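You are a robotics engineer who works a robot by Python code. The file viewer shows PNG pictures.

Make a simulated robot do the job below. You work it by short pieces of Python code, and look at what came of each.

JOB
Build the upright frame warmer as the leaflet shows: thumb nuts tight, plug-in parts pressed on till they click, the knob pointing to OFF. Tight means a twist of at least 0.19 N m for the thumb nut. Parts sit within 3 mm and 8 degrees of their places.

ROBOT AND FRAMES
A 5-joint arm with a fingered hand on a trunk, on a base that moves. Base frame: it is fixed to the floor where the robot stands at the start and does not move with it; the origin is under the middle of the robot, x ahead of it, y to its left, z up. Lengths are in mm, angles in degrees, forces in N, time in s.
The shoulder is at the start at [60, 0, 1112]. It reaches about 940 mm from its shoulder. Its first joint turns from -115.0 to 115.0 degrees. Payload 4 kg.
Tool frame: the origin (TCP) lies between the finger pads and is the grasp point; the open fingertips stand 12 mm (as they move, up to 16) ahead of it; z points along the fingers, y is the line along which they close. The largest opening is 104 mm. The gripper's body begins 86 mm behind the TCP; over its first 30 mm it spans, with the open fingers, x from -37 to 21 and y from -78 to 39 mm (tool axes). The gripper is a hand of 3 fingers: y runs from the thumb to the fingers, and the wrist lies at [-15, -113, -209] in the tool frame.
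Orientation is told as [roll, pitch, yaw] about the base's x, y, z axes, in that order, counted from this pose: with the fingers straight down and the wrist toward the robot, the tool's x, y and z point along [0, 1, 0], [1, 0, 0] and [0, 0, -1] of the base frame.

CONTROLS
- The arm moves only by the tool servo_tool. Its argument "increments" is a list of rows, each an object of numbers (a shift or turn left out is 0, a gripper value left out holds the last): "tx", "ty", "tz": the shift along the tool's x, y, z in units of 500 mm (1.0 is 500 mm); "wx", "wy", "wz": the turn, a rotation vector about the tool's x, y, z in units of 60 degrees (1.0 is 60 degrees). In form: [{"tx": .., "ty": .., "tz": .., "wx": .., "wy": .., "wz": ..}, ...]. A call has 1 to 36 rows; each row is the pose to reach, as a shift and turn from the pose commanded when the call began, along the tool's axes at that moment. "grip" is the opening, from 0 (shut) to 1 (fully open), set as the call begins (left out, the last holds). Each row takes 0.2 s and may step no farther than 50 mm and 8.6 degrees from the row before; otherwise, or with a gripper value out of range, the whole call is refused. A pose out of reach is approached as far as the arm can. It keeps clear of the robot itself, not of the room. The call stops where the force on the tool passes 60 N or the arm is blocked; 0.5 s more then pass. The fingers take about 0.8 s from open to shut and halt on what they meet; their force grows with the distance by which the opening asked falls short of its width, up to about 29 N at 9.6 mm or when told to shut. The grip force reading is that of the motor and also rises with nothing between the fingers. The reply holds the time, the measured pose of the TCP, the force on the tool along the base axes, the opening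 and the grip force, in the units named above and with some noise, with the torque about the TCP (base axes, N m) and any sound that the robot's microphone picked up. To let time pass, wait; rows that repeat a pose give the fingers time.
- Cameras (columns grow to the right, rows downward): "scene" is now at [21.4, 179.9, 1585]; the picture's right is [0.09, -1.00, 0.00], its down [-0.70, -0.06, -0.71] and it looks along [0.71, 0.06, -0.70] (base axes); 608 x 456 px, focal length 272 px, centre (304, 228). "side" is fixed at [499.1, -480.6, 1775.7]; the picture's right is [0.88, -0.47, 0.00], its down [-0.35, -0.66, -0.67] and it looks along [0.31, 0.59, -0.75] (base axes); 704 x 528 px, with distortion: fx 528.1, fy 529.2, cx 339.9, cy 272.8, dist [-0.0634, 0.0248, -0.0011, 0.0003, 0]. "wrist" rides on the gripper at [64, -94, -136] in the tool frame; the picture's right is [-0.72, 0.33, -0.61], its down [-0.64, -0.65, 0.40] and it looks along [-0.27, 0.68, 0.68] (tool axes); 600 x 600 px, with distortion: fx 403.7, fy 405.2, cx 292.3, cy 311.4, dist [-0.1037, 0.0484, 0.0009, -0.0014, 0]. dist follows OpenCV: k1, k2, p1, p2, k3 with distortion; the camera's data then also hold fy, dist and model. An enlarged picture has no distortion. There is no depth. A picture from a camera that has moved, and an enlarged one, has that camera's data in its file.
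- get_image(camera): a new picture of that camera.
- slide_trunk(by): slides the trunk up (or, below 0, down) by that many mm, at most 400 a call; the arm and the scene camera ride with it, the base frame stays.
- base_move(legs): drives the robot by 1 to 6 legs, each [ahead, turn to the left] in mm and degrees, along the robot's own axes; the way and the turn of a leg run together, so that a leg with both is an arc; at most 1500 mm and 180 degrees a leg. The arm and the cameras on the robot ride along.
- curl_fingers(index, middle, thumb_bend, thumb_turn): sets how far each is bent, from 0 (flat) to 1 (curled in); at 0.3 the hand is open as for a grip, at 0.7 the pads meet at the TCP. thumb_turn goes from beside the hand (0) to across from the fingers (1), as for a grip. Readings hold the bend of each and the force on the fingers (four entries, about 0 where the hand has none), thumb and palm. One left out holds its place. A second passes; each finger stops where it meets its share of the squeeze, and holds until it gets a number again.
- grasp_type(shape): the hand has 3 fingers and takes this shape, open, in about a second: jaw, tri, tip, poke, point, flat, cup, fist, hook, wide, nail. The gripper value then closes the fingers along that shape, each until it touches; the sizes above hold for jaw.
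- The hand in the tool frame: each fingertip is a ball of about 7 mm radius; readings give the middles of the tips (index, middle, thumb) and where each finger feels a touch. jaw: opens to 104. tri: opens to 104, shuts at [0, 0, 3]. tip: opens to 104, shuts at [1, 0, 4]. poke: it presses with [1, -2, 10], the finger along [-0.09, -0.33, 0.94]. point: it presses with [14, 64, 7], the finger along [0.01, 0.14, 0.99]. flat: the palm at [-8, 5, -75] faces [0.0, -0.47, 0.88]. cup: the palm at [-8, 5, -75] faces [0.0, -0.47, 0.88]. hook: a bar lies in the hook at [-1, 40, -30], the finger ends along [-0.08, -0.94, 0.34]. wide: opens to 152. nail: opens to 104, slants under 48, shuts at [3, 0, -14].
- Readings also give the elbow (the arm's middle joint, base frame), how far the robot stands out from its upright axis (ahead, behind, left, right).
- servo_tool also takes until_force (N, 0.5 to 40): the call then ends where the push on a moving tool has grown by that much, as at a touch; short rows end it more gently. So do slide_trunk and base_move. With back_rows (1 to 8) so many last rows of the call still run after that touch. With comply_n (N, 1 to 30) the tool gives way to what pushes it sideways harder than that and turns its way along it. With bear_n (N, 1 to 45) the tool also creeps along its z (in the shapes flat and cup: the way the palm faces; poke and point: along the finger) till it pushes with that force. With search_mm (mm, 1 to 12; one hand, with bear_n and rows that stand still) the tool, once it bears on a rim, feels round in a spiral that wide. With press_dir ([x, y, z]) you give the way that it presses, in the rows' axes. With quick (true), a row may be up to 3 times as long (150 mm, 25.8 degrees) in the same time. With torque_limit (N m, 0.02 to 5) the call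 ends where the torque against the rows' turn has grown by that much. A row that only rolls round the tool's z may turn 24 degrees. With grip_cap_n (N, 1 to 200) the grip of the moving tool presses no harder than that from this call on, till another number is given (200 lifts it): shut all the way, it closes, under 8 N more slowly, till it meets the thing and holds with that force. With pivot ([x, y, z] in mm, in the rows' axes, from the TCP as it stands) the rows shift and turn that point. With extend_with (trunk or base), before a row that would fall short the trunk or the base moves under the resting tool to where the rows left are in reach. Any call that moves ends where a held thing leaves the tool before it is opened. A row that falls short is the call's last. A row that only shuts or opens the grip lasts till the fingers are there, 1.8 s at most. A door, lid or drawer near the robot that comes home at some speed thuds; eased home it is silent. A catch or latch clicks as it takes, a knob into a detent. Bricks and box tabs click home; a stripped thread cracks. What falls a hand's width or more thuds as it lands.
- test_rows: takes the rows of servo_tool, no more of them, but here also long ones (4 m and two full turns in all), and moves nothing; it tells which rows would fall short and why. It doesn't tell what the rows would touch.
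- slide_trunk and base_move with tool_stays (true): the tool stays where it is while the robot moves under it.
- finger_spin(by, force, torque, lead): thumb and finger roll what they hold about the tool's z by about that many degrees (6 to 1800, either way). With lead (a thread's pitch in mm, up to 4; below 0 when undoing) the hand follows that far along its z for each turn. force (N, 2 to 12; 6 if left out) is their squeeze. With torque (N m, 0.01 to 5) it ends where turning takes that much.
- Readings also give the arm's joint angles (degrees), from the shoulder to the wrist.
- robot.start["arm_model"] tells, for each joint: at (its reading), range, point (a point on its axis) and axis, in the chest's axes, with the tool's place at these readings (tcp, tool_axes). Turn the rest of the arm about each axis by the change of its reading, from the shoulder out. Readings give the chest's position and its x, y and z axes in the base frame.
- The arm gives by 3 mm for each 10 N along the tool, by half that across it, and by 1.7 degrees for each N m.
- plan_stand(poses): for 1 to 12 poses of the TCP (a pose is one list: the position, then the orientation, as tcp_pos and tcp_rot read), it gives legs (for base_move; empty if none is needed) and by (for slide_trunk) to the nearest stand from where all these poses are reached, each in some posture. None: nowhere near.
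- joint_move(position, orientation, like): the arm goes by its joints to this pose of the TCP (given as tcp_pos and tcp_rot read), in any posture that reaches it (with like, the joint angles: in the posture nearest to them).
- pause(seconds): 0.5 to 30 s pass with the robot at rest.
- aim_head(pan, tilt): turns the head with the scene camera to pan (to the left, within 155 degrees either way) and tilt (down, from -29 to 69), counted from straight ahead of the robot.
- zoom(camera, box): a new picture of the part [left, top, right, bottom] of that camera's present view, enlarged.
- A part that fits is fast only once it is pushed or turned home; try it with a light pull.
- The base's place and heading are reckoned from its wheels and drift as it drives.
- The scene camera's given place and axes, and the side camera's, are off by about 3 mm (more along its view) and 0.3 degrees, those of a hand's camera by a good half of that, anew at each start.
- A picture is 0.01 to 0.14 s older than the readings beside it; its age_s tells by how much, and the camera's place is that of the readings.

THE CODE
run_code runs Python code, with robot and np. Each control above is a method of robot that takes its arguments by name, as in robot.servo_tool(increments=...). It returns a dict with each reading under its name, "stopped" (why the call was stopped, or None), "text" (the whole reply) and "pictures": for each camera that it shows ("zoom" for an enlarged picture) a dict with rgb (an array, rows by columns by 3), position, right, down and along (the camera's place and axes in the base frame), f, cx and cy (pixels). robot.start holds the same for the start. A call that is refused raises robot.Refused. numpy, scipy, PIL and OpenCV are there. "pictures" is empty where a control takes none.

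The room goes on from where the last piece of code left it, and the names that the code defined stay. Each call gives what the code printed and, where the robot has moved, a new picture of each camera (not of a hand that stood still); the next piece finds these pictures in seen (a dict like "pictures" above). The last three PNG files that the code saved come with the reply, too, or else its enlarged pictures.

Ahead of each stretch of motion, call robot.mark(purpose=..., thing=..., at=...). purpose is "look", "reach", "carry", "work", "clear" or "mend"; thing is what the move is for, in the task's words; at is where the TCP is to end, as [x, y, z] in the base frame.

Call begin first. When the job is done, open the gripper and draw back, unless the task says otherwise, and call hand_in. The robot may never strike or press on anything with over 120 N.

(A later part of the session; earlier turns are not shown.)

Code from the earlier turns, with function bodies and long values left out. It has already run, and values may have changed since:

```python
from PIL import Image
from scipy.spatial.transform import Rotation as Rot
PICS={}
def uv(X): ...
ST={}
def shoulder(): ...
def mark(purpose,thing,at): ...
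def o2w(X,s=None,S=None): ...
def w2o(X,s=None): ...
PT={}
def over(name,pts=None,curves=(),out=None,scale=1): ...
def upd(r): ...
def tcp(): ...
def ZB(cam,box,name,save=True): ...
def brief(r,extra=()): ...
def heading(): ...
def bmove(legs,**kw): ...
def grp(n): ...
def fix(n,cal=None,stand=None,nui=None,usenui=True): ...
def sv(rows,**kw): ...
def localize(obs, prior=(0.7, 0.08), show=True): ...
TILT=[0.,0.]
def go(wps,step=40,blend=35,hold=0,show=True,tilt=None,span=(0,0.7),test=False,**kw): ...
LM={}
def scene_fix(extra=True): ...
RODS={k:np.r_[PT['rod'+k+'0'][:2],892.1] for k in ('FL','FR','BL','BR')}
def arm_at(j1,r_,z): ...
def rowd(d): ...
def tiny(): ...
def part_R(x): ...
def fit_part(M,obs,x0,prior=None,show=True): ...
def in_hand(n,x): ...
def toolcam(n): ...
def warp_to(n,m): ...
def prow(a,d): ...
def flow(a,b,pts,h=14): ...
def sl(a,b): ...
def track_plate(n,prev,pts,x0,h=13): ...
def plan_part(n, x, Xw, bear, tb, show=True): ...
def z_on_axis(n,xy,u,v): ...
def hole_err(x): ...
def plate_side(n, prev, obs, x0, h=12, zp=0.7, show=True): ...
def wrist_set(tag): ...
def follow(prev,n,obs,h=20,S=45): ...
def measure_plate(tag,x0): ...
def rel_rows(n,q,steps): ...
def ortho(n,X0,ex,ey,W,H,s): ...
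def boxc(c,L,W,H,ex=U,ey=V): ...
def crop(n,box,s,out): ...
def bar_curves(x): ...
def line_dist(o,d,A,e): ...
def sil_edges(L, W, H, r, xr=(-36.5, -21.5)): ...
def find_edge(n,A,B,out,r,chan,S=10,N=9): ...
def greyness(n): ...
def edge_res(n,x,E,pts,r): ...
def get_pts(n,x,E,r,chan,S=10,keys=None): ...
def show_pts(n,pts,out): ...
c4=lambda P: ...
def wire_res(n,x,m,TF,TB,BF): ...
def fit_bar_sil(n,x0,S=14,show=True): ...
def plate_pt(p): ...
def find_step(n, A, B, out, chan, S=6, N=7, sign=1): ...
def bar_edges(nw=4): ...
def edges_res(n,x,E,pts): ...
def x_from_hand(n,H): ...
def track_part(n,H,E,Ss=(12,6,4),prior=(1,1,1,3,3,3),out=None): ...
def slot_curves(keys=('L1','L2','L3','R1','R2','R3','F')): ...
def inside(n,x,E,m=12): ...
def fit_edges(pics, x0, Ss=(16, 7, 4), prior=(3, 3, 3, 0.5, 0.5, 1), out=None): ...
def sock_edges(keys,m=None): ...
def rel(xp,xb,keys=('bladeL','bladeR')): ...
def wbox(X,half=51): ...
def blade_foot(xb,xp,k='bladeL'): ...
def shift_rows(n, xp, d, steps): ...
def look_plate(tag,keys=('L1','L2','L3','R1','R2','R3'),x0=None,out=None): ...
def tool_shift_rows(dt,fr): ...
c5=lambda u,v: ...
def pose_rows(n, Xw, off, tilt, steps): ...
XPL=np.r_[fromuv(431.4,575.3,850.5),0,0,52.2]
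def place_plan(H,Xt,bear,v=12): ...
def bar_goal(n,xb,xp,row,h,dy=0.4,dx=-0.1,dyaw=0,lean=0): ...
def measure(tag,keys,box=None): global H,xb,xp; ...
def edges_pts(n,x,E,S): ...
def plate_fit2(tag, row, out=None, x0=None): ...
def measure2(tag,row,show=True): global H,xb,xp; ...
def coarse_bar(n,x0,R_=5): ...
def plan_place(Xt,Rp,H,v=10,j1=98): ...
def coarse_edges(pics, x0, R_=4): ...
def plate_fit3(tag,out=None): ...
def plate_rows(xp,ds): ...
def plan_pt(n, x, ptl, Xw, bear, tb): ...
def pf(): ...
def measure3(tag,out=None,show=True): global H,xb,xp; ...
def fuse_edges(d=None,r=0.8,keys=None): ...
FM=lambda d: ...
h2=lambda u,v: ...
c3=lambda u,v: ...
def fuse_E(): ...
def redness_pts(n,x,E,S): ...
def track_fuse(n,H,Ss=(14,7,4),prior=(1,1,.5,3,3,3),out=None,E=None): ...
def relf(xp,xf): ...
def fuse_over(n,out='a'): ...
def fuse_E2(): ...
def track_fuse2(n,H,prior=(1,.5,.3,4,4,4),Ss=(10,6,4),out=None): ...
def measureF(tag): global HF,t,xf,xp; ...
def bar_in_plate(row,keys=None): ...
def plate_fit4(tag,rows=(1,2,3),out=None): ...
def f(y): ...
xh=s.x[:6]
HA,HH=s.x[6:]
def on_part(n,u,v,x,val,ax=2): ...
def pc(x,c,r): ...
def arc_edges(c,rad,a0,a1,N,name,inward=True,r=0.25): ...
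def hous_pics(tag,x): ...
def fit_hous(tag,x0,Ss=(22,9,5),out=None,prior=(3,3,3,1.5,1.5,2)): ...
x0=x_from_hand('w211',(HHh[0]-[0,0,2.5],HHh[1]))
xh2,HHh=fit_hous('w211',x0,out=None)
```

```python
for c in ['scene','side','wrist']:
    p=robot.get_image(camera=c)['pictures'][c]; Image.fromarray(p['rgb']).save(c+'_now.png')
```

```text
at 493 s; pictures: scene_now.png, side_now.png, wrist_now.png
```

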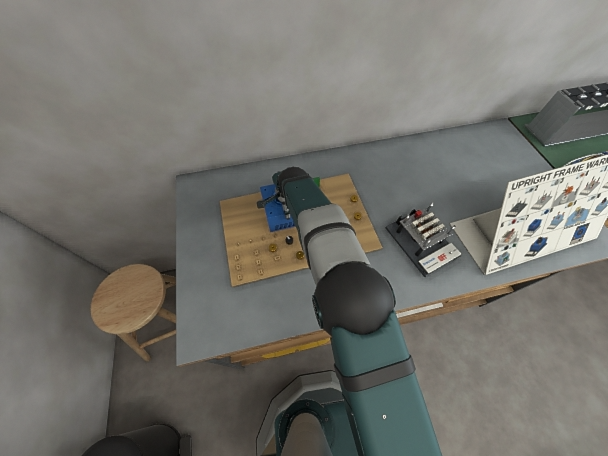

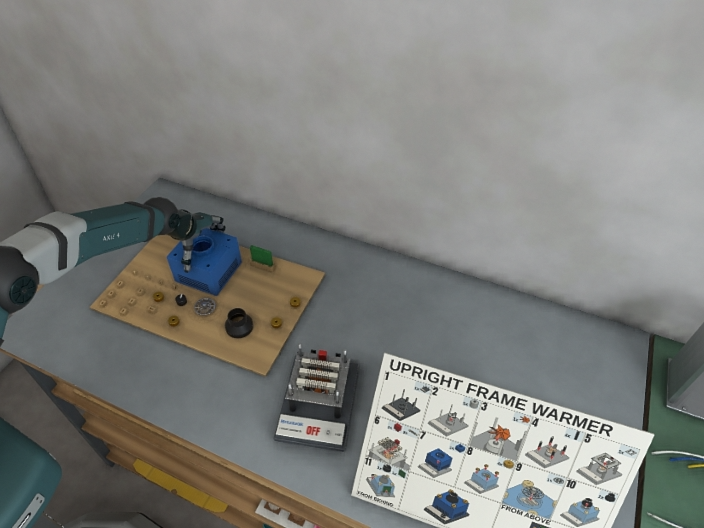

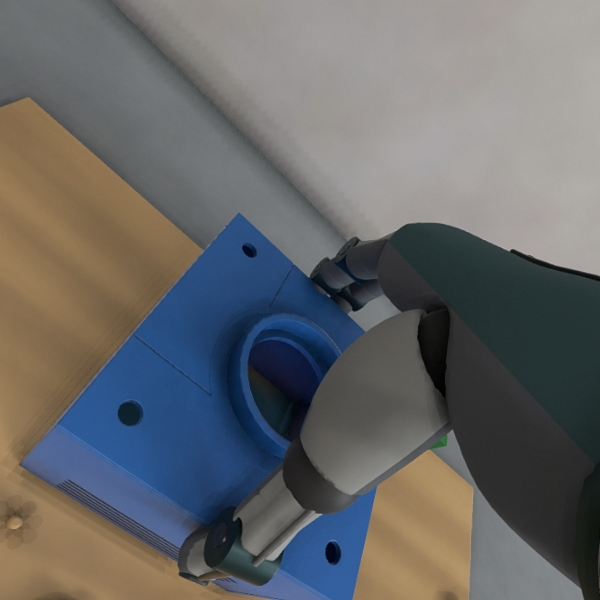

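```python
for k in ['hFL','hFR','hBL','hBR']: LM.pop(k,None)
Pup=arm_at(97.1,600,985)
mark('carry','housing',w2o(np.array([717.84,22.6,872])))
r=sv([rowd([0,0,3]),rowd([0,0,7]),rowd([0,0,12])]+[rowd([0,0,12])]*2)
ZB('wrist',[20,130,400,510],'h209',True)
x0=x_from_hand('h209',HHh); print(x0)
over('h209',curves=boxc(x0[:3],2*HA,2*HA,HH,part_R(x0)[:,0],part_R(x0)[:,1])+[pc(x0,(sx*46,sy*46,0),4) for sx in(-1,1) for sy in (-1,1)])
print(ST['touch'])
```

```text
t=494.1 P=[694.53 386.75 875.36] (read [693.9, 386.3, 876.3]) rot=[0.1, 0.0, 32.6] F=[-0.5, -1.3, -2.0] T=[-0.01, 0.03, 0.0] w=118.2 g=19.3 ff=[12.5, 7.7, 0.0, 0.0, 20.2, 0.0] tips=[[6.1, 65.5, -1.9], [-11.4, 65.4, 0.1], [0.5, -68.7, -2.5]] stopped=None
   >> mean force: [-0.27, 0.29, -2.01]
   >> touch: [[6.4, 59.2, -10.1], [-11.3, 59.5, 1.2], [-0.6, -61.8, -10.8]]
[629.58 461.95 884.66  -0.07   0.17  38.43]
[[6.4, 59.2, -10.1], [-11.3, 59.5, 1.2], [-0.6, -61.8, -10.8]]
at 494 s; pictures: scene, wrist, side, h209.png, h209_o.png
```

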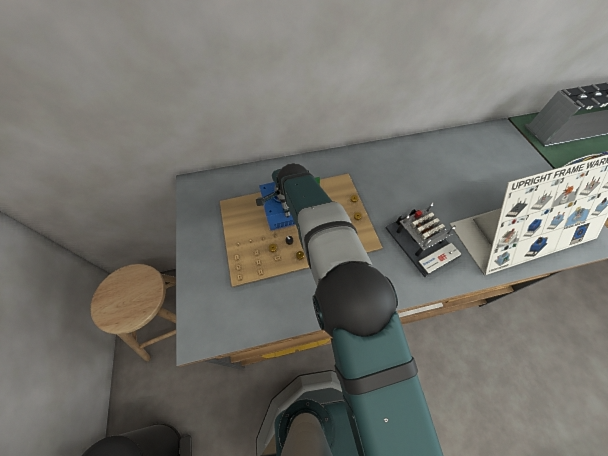

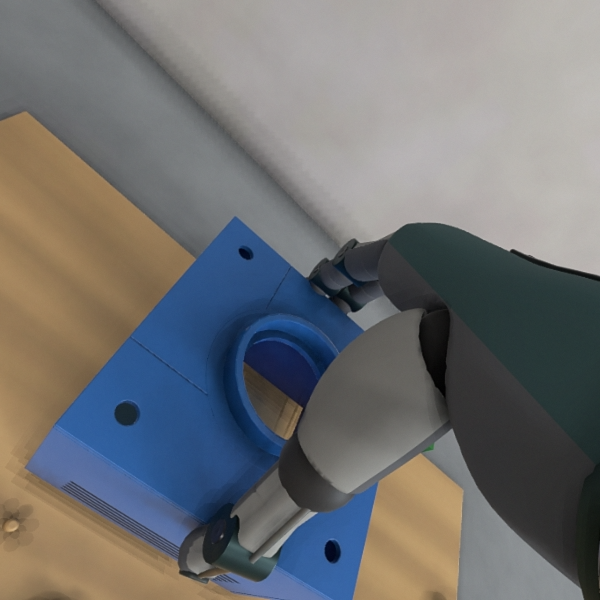

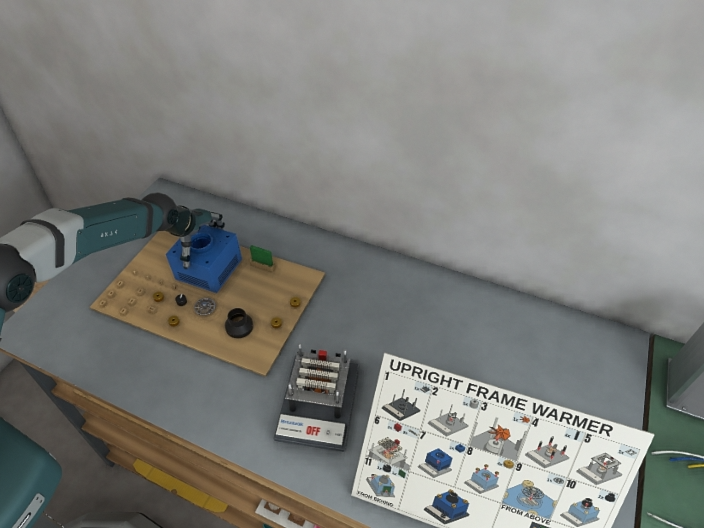

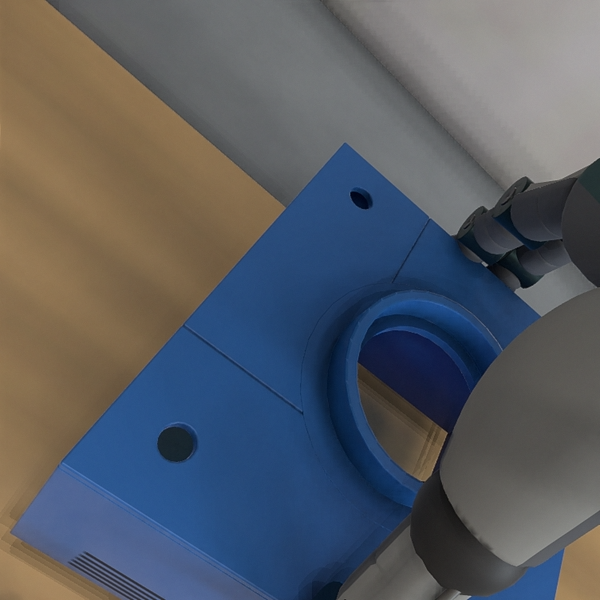

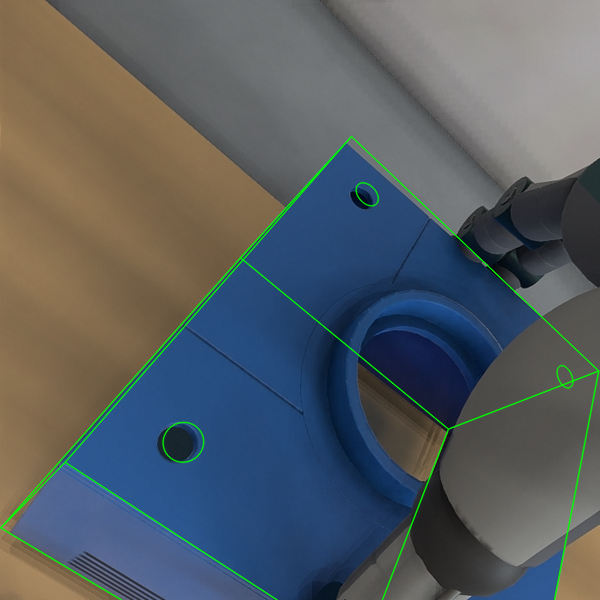

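```python
x1=fit_part(None,[('h209',(-HA,HA,0),345.5,143),('h209',(-HA,-HA,0),62,464),('h209',(-HA,-HA,-HH),12,535),('h209',(-46,46,0),361.5,198),('h209',(-46,-46,0),177.5,442.5)],x0,prior=(2,2,2,2,2,2))
xh3,HH3=fit_hous('h210',x1,out='e210')
print(xh3)
```

```text
part uv [ 32.99 780.6  883.42] tilt(back up, right down) [ 0.01 -2.59] bearing 38.32 px [-0.4 -0.4 -0.7 -0.4  0.  -0.1  0.2  0.5  1.   0.5]
fit uv [ 32.77 780.63 883.09] [-0.02 -1.94 38.26] med res 0.027 n 216
in hand [ 0.78 -1.19 -7.73] [-0.01 -1.95 -0.54]
[629.72 462.51 883.09  -0.02  -1.94  38.26]
at 494 s; pictures: e210h210BL.png, e210h210FR.png, e210h210bot.png
```

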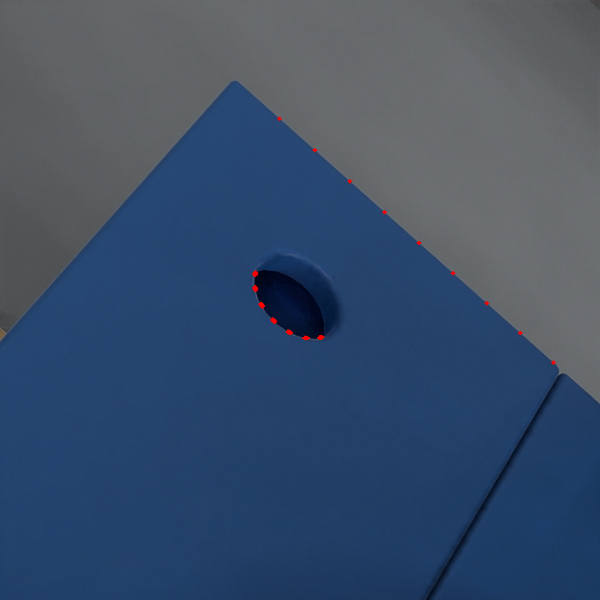

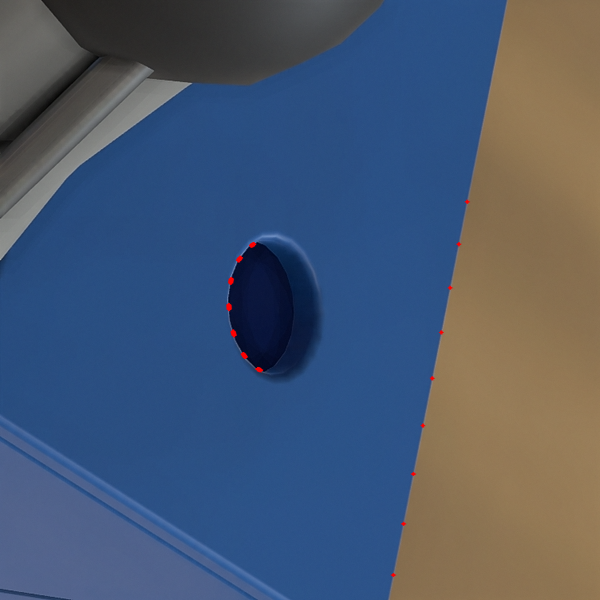

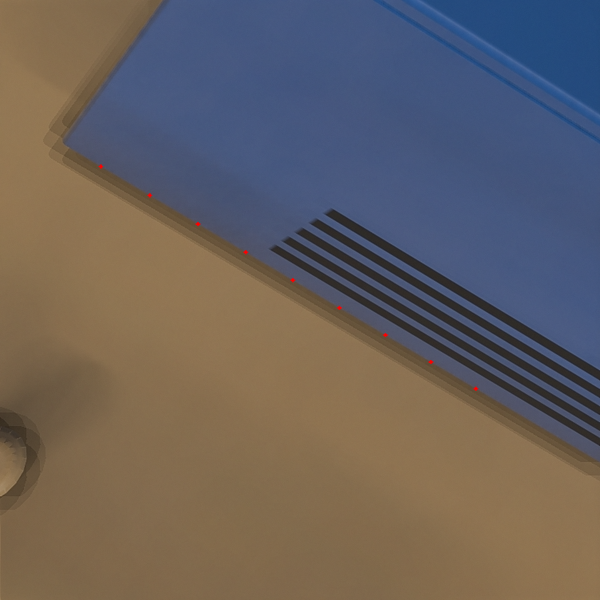

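```python
r=upd(robot.pause(seconds=1.5)); brief(r)
ZB('wrist',[20,130,400,510],'h211',False)
xh3,HH3=fit_hous('h211',x_from_hand('h211',HH3))
tiny()
```

```text
t=495.6 P=[694.53 386.63 875.26] (read [693.9, 386.3, 876.2]) rot=[0.1, 0.0, 32.6] F=[-0.1, 0.3, -2.2] T=[0.01, 0.02, 0.02] w=118.8 g=20.3 ff=[13.9, 8.9, 0.0, 0.0, 22.9, 0.1] tips=[[6.1, 65.5, -1.9], [-11.4, 65.4, 0.1], [1.3, -66.9, -2.3]] stopped=None
   >> mean force: [-0.23, -0.27, -2.0]
   >> touch: [[7.5, 60.7, -9.9], [-10.8, 59.7, 1.0], [1.2, -61.8, -8.6]]
fit uv [ 32.69 780.42 882.87] [-0.07 -1.91 38.22] med res 0.028 n 216
in hand [ 0.96 -1.34 -7.61] [-0.06 -1.92 -0.57]
at 496 s; pictures: scene, wrist, side, t.png
```

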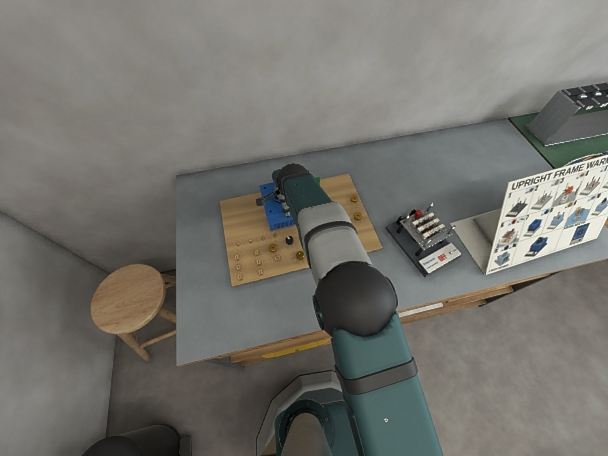

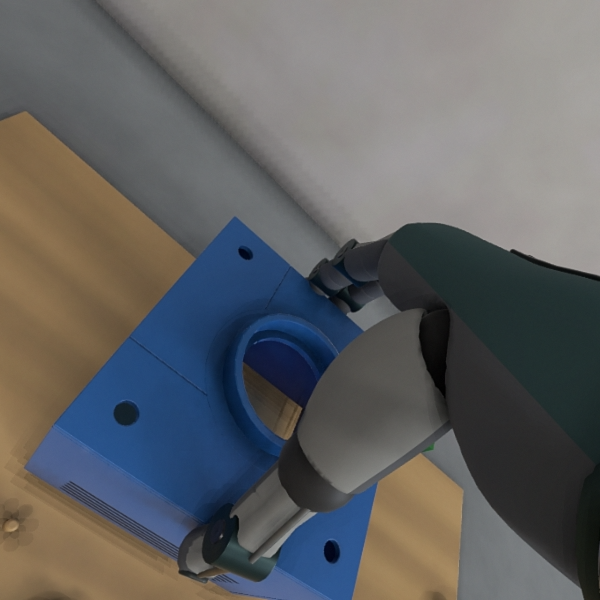

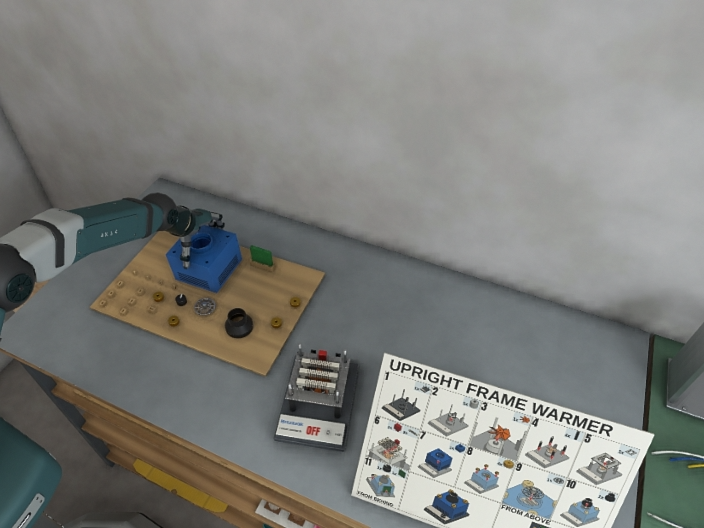

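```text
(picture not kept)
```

```python
P0=tcp(); Pup=arm_at(97.5,590,988)
print(P0,Pup,uv(o2w(Pup)))
r=go([P0+[0,0,50],0.5*(P0+Pup)*[1,1,0]+[0,0,975],Pup],step=22,blend=30,tilt=[1.9,0],hold=1)
ZB('wrist',[20,130,400,510],'h212',False)
xh3,HH3=fit_hous('h212',x_from_hand('h212',HH3))
print(ST['touch'])
tiny()
```

```text
[694.53 386.63 875.26] [548.73 297.45 988.  ] [ 30.35 610.88 988.  ]
t=498.7 P=[548.11 298.59 989.61] (read [548.2, 298.2, 988.9]) rot=[1.9, 0.2, 30.5] F=[1.0, -0.6, -3.1] T=[-0.01, 0.02, 0.02] w=117.6 g=20.1 ff=[12.8, 8.8, 0.1, 0.0, 21.4, 0.0] tips=[[5.7, 63.6, -0.8], [-10.8, 64.7, 1.6], [-0.1, -68.2, -2.6]] stopped=None
   >> touch: [[6.5, 60.3, -7.8], [-11.1, 59.2, 2.1], [-0.4, -61.9, -9.3]]
   err [-0.61  1.14  1.61]
fit uv [ 28.3  609.26 996.63] [-0.39 -0.61 35.97] med res 0.025 n 216
in hand [ 0.91 -1.76 -7.  ] [-0.24 -2.23 -0.75]
[[6.5, 60.3, -7.8], [-11.1, 59.2, 2.1], [-0.4, -61.9, -9.3]]
at 499 s; pictures: scene, wrist, side, t.png
```

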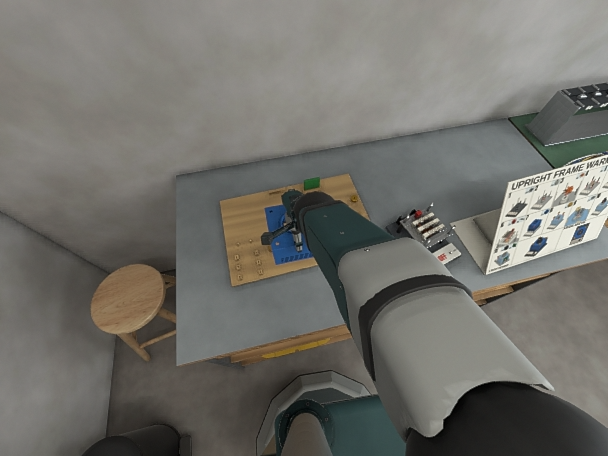

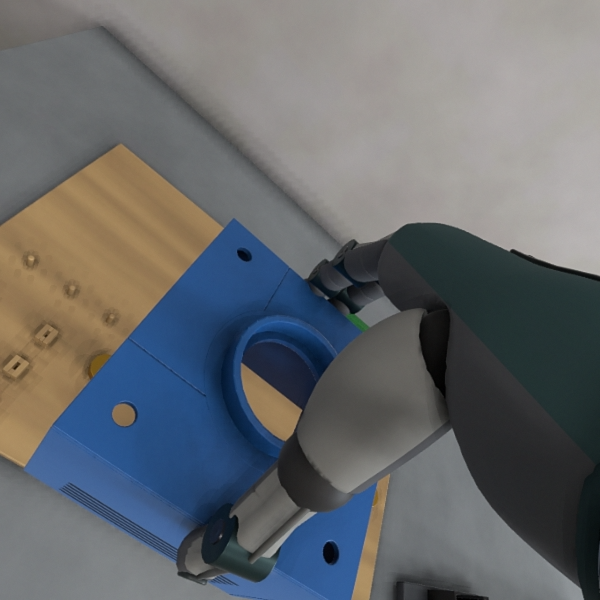

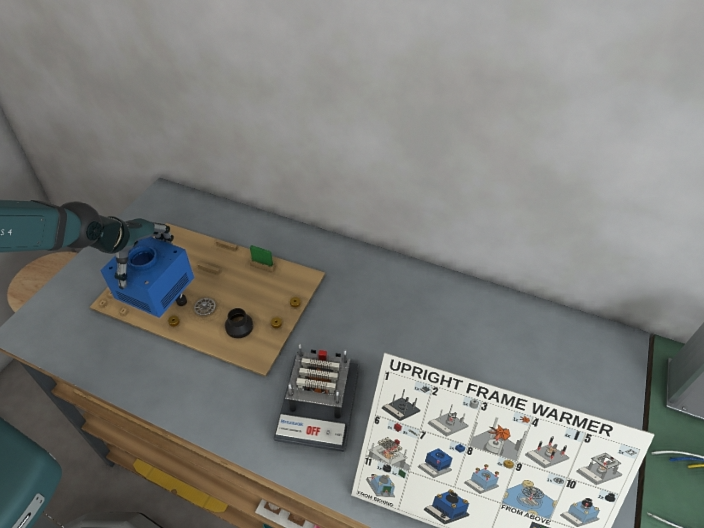

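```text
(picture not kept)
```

```python
Cc3=np.array([717.84,22.6,996.6])
Pw,lg=plan_place(Cc3,part_R(np.r_[0,0,0,0,0,52.3]),HH3,v=10,j1=97.5)
print(ST['joint angles'], np.linalg.norm((tcp()-shoulder())[:2]))
Pw,lg=plan_place(Cc3,part_R(np.r_[0,0,0,0,0,52.3]),HH3,v=5,j1=97.5)
```

```text
tcp uv [431.36 576.25 989.58] rpy [ 2.23 -0.25 53.04] shoulder [625.73  10.     0.  ] azimuth 55.98693576993335 reach 598.6751701142621
legs [[289.4, -0.08], [289.4, 16.86]] end heading -47.7 centre uv [566.69  -0.17] max v 28.4
[[101. 602.]
 [173. 593.]
 [245. 584.]
 [317. 576.]
 [346. 571.]
 [376. 568.]
 [405. 567.]
 [435. 569.]]
[-97.3, 25.8, 0.0, 104.9, 0.0, 12.5, 3.0] 590.2801945981994
tcp uv [431.36 576.25 989.58] rpy [ 2.23 -0.25 53.04] shoulder [627.28   5.     0.  ] azimuth 55.98693576993335 reach 603.9095384044867
legs [[290.3, -1.06], [290.3, 17.83]] end heading -47.7 centre uv [568.09  -5.22] max v 28.4
[[104. 602.]
 [178. 592.]
 [253. 582.]
 [328. 572.]
 [354. 567.]
 [382. 564.]
 [409. 563.]
 [436. 564.]]
at 499 s; pictures: none, as the robot has not moved
```

```python
r=bmove([[289.4,-0.08],[289.4,16.86]])
print(ST['touch'])
ZB('wrist',[20,130,400,510],'h213',False)
xh3,HH3=fit_hous('h213',x_from_hand('h213',HH3))
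try: scene_fix()
except Exception as e: print('fix failed',e)
x=x_from_hand('h213',HH3); print(uv(x[:3]),x)
tiny()
```

```text
t=502.3 P=[725.8  -58.64 989.01] (read [723.9, -58.1, 990.0]) rot=[1.8, 0.2, 47.2] F=[0.0, 0.5, -2.3] T=[0.0, 0.0, 0.0] w=118.1 g=20.0 ff=[12.6, 9.2, 0.0, 0.1, 21.8, 0.0] tips=[[5.7, 63.6, -0.8], [-10.8, 64.7, 1.6], [-0.1, -68.2, -2.6]] stopped=None joint angles=[-97.3, 25.8, 0.0, 104.7, 0.0, 12.6, 3.0] robot x, y, heading=[312.5, -473.6, -48.0]
   >> touch: [[6.4, 60.1, -8.9], [-10.9, 59.0, 1.8], [0.5, -62.3, -9.0]]
   shoulder uv [ 614.27    8.98 1111.83] heading -47.75598733992369
[[6.4, 60.1, -8.9], [-10.9, 59.0, 1.8], [0.5, -62.3, -9.0]]
fit uv [425.68 566.54 996.1 ] [-0.34  0.24 52.8 ] med res 0.024 n 216
in hand [ 0.79 -1.89 -7.06] [-0.17 -1.44 -0.55]
stand [-33.99  56.42   6.3 ] n 13 res {'nut1': 0.2, 'nut2': 0.1, 'knob': 0.6, 'grille': 0.6, 'nut4': 0.2, 'bFR': 0.6, 'bBL': 1.2, 'fholder': 0.6, 'Brez': 1.6, 'OFF': 1.8}
   shoulder uv [ 629.56   10.65 1111.83] heading -41.46
[439.47 567.71 996.1 ] [717.84  11.98 996.1   -0.34   0.24  52.96]
at 502 s; pictures: scene, wrist, side, t.png
```

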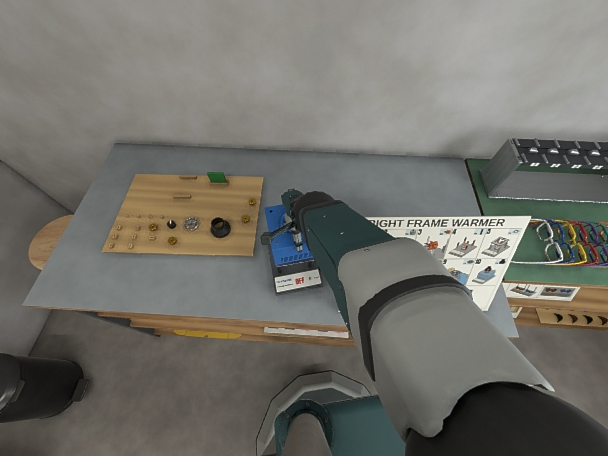

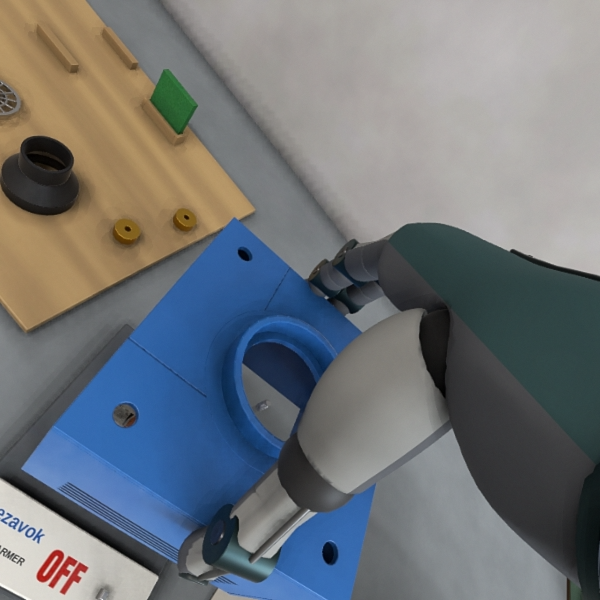

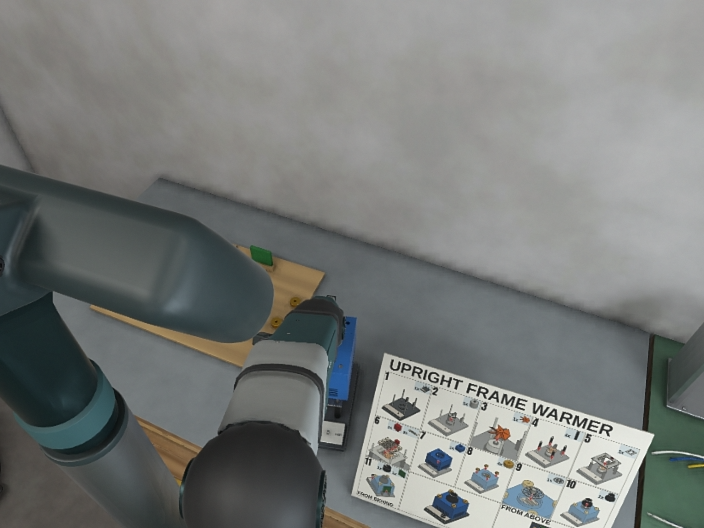

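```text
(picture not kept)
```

```python
ZB('wrist',[0,400,200,600],'w214a',False)
ZB('wrist',[215,355,315,455],'w214b',False)
ZB('wrist',[0,130,270,400],'w214c',False)
print(grp('w214a'),grp('h213'),grp('w214b'))
over('w214a',pts=[PT[k] for k in ['panBL','panBR','panFL','shaft']])
over('w214b',pts=[PT[k] for k in ['rodBLm','rodBRm']])
over('w214c',pts=[PT[k] for k in ['nut3','nut4','baseBL']]+[LM['bFR']['X'],LM['bBR']['X']])
```

```text
h213 h213 h213
at 502 s; pictures: w214a_o.png, w214b_o.png, w214c_o.png
```

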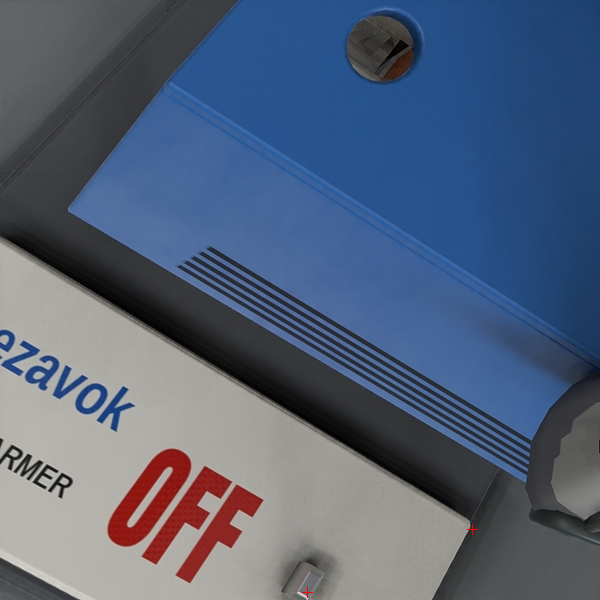

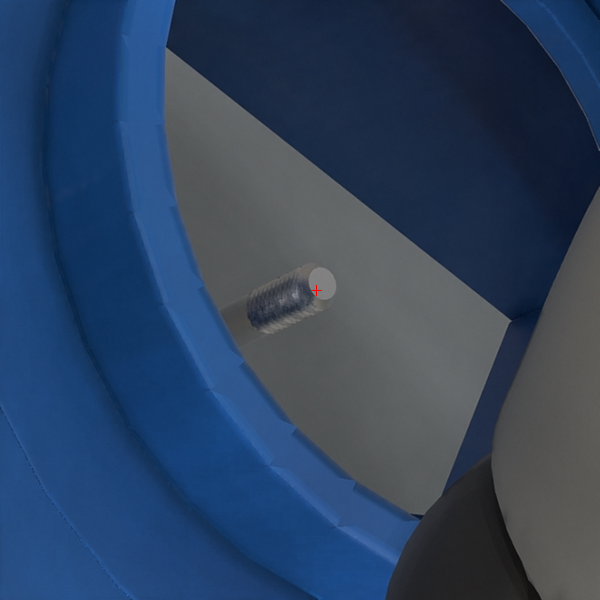

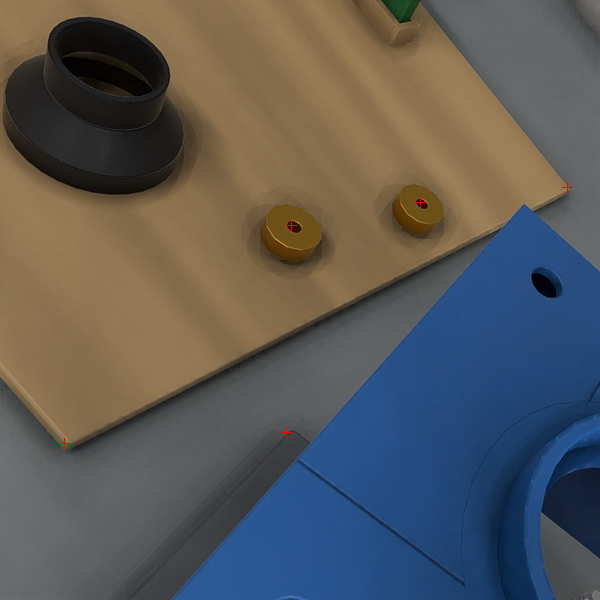

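```python
localize([('w214b','rodBRm',322,283.3),('w214a','shaft',312,583),('w214a','panBR',471,524),('w214c','nut3',294,226.5),('w214c','nut4',422,203.5),('w214c','baseBL',291,431)],prior=(1.5,.15))
x=x_from_hand('h213',HH3); print(uv(x[:3]),x)
print('offset in base axes',(x[:3]-[717.84,22.6,0])@part_R(np.r_[0,0,0,0,0,52.43]))
over('w214a',pts=[PT[k] for k in ['panBL','panBR','panFL','shaft']],curves=[np.array([PT[k] for k in ['panBL','panBR','panFR','panFL','panBL']])])
R=part_R(x)
print(on_part('w214b',510,319,x,-HH), on_part('w214b',167,47,x,-HH),on_part('w214b',443,494,x,-HH))
print(XPL)
```

```text
pose error [-1.33 -1.32  0.53  0.04 -0.01  0.16] px [-1.16  0.51 -0.33  1.28  4.44 -0.83  0.8  -1.41  0.36 -0.77 -1.12 -0.54]
[439.53 566.04 996.66] [716.57  10.89 996.66  -0.3    0.26  53.11]
offset in base axes [  6.13 -10.06 996.66]
[ 58.04  58.15 -87.93] [  4.69  58.1  -87.93] [ 58.22  34.23 -87.93]
[718.71  23.02 850.5    0.     0.    52.2 ]
at 502 s; pictures: w214a_o.png
```

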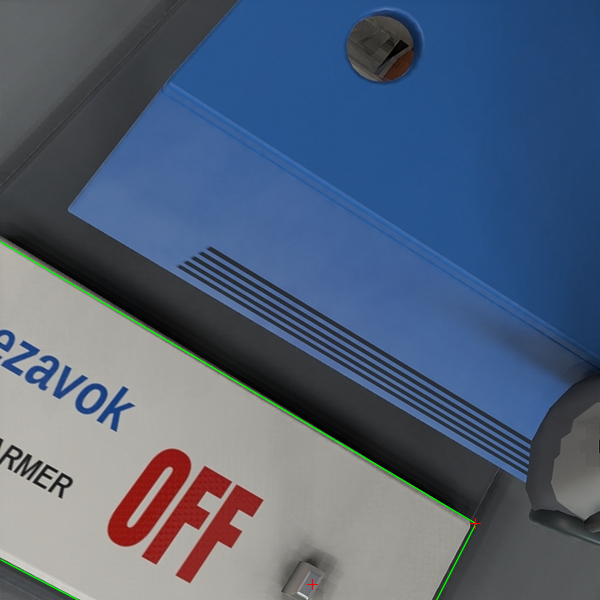

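```python
for b in (52.43,52.8,53.1,53.4):
    q=plan_part('h213',x,np.array([717.84,22.6,948]),b,0)
```

```text
tcp [728.3 -47.1 940.4] shift [  2.5  11.6 -48.7] roll,pitch [ 2.63 -0.15] part right-down 1.21
tcp [728.3 -47.1 940.4] shift [  2.5  11.6 -48.7] roll,pitch [ 2.36 -0.15] part right-down 0.94
tcp [728.3 -47.1 940.4] shift [  2.5  11.6 -48.7] roll,pitch [ 2.15 -0.15] part right-down 0.73
tcp [728.3 -47.1 940.4] shift [  2.5  11.6 -48.7] roll,pitch [ 1.94 -0.15] part right-down 0.52
at 502 s; pictures: none, as the robot has not moved
```

```python
q=plan_pt('h213',x,(0,0,-60),np.array([718.2,22.8,948-60]),52.75,0)
Po=PICS['h213']['tcp']; dz=q[2]-Po[2]; q2=q.copy(); q2[2]=Po[2]
rows=rel_rows('h213',q2,[(0.35,-2),(0.8,-7),(1,-15),(1,-27),(1,-40),(1,dz)])
r=sv(rows,until_force=5); TILT[:]=list(q[3:])
ZB('wrist',[20,130,400,510],'h215',False)
xh3,HH3=fit_hous('h215',x_from_hand('h215',HH3))
ZB('wrist',[0,400,200,600],'w215a',True)
ZB('wrist',[215,330,335,450],'w215b',True)
ZB('wrist',[0,130,270,400],'w215c',True)
```

```text
tcp [729.4 -47.6 940.3] shift [  3.6  11.1 -48.7] roll,pitch [ 2.32 -0.15] part right-down 0.9
t=505.0 P=[729.63 -47.47 941.92] (read [729.9, -48.8, 942.2]) rot=[2.3, 0.0, 46.8] F=[0.1, -0.8, -2.4] T=[0.01, 0.0, 0.0] w=117.3 g=20.0 ff=[12.2, 10.0, 0.0, 0.0, 22.2, 0.0] tips=[[5.6, 64.6, -1.0], [-10.8, 64.7, 1.6], [-0.1, -68.2, -2.6]] stopped=None
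   >> touch: [[7.5, 60.1, -8.1], [-10.8, 58.9, 2.3], [0.3, -62.5, -8.5]]
fit uv [432.31 577.05 948.8 ] [-0.45 -0.19 52.76] med res 0.032 n 216
in hand [ 0.6  -1.82 -6.86] [-0.29 -2.35 -0.42]
at 505 s; pictures: scene, wrist, side, w215a.png, w215b.png, w215c.png
```

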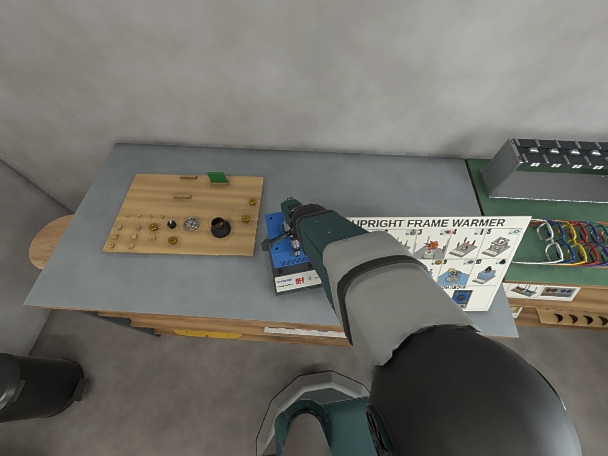

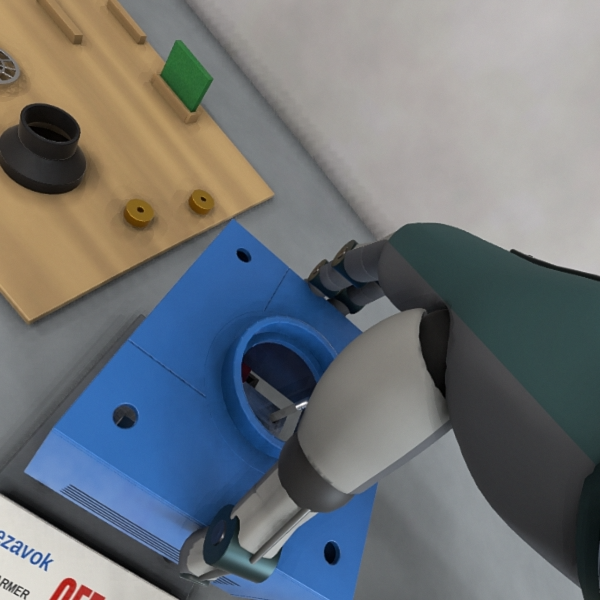

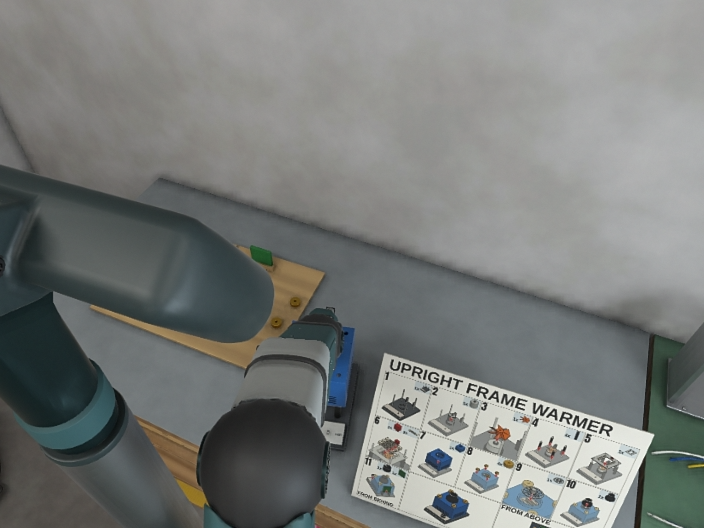

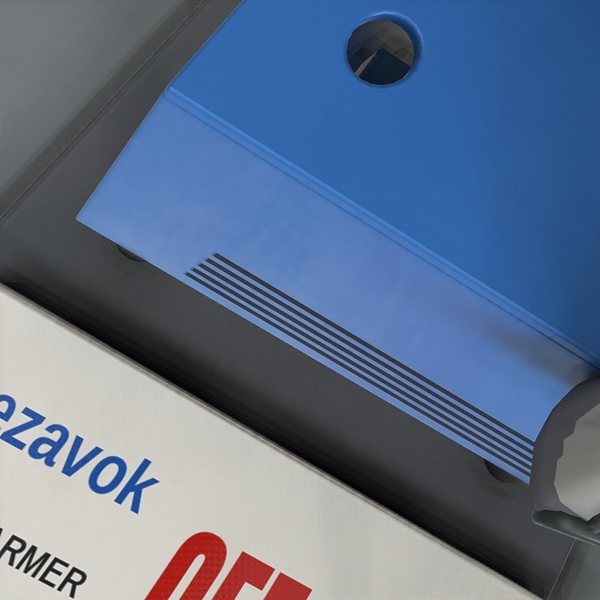

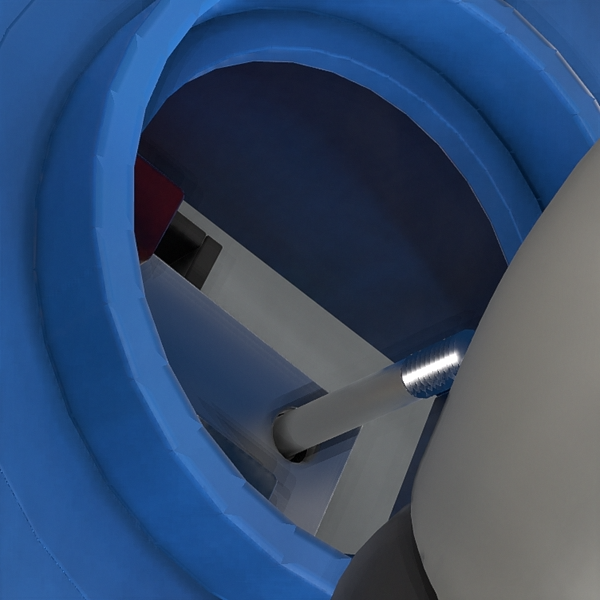

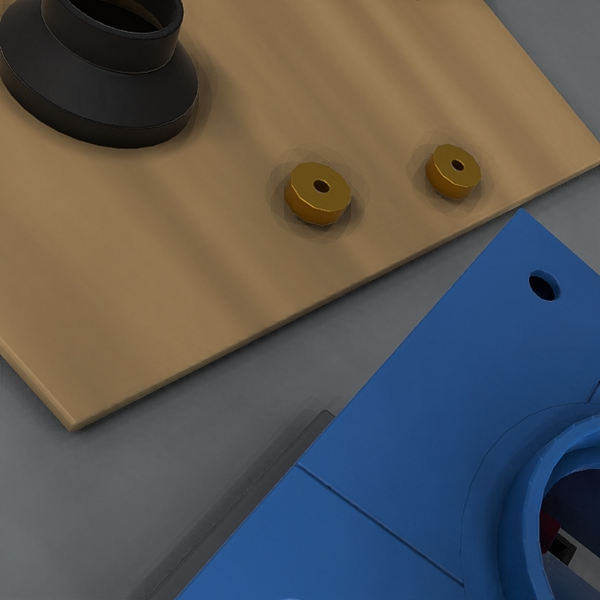

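```python
print(grp('w215b'))
localize([('w215c','nut3',321,186.5),('w215c','nut4',458,164.5),('w215c','baseBL',326,409)],prior=(1.0,.1))
x=x_from_hand('h215',HH3); print('offset in base axes',(x[:3]-[717.84,22.6,0])@part_R(np.r_[0,0,0,0,0,52.43]),x[3:])
h=850.5-x[2]
for p in [(153,254),(326,393),(360,428),(315,535),(296,434)]: print(p,on_part('w215b',*p,x,h))
over('w215b',curves=[np.array([RODS['BR']*[1,1,0]+[0,0,z] for z in (850.5,892)])]+[pc(np.r_[RODS['BR'][:2],z,0,0,0],(0,0,0),3) for z in (850.5,880,892)])
over('w215a',curves=[np.array([PT[k] for k in ['panBL','panBR','panFR','panFL','panBL']])])
```

```text
h215
pose error [-1.53 -0.28  0.06  0.02  0.06  0.  ] px [ 1.43 -1.6   0.47 -0.46 -3.33  2.29]
offset in base axes [  0.69   1.03 948.77] [-0.48 -0.13 52.76]
(153, 254) [ 14.42  55.   -98.27]
(326, 393) [ 47.02  54.08 -98.27]
(360, 428) [ 54.08  52.88 -98.27]
(315, 535) [ 53.91  35.03 -98.27]
(296, 434) [ 45.27  45.83 -98.27]
at 505 s; pictures: w215b_o.png, w215a_o.png
```

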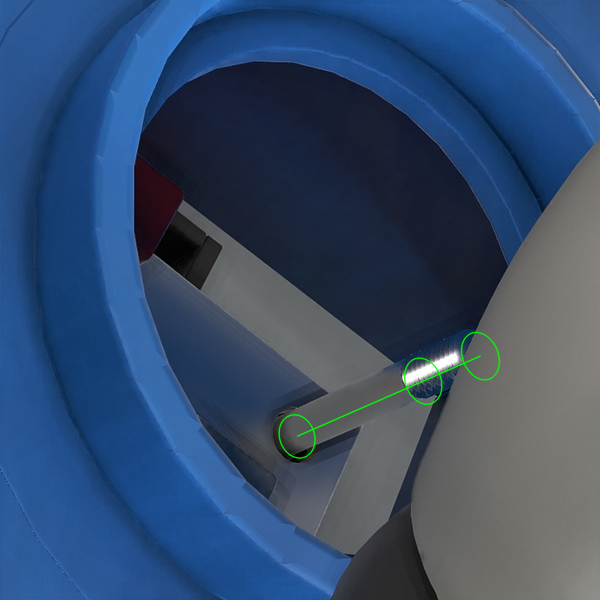

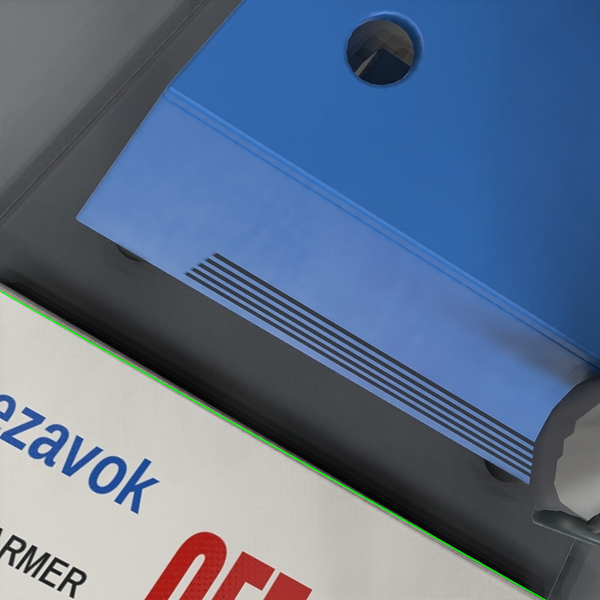

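```python
xp=np.r_[0,0,0,0,0,52.43]
r=sv(plate_rows(xp,[(-0.5,-0.5,-8),(-0.6,-0.7,-20),(-0.6,-0.7,-32),(-0.6,-0.7,-43),(-0.6,-0.7,-49.5)]),until_force=4)
ZB('wrist',[20,130,400,510],'h216',False)
xh3,HH3=fit_hous('h216',x_from_hand('h216',HH3))
for k in ('FL','BL','FR'): Image.fromarray(PICS['h216'+k]['rgb']).save('h216'+k+'.png')
```

```text
t=507.3 P=[728.67 -46.66 891.15] (read [727.6, -47.7, 890.5]) rot=[2.3, 0.2, 46.8] F=[-0.1, -0.3, -1.6] T=[0.0, -0.02, 0.01] w=117.0 g=20.0 ff=[12.6, 9.2, 0.0, 0.1, 21.8, 0.0] tips=[[5.6, 64.6, -1.0], [-10.8, 64.7, 1.6], [0.9, -67.8, -3.2]] stopped=None
   >> touch: [[7.0, 60.0, -8.1], [-10.5, 58.9, 1.9], [1.1, -62.0, -8.8]]
fit uv [430.67 576.53 897.84] [-0.49 -0.94 52.46] med res 0.027 n 216
in hand [ 1.06 -1.86 -6.65] [-0.37 -3.24 -0.67]
at 507 s; pictures: scene, wrist, side, h216FL.png, h216BL.png, h216FR.png
```

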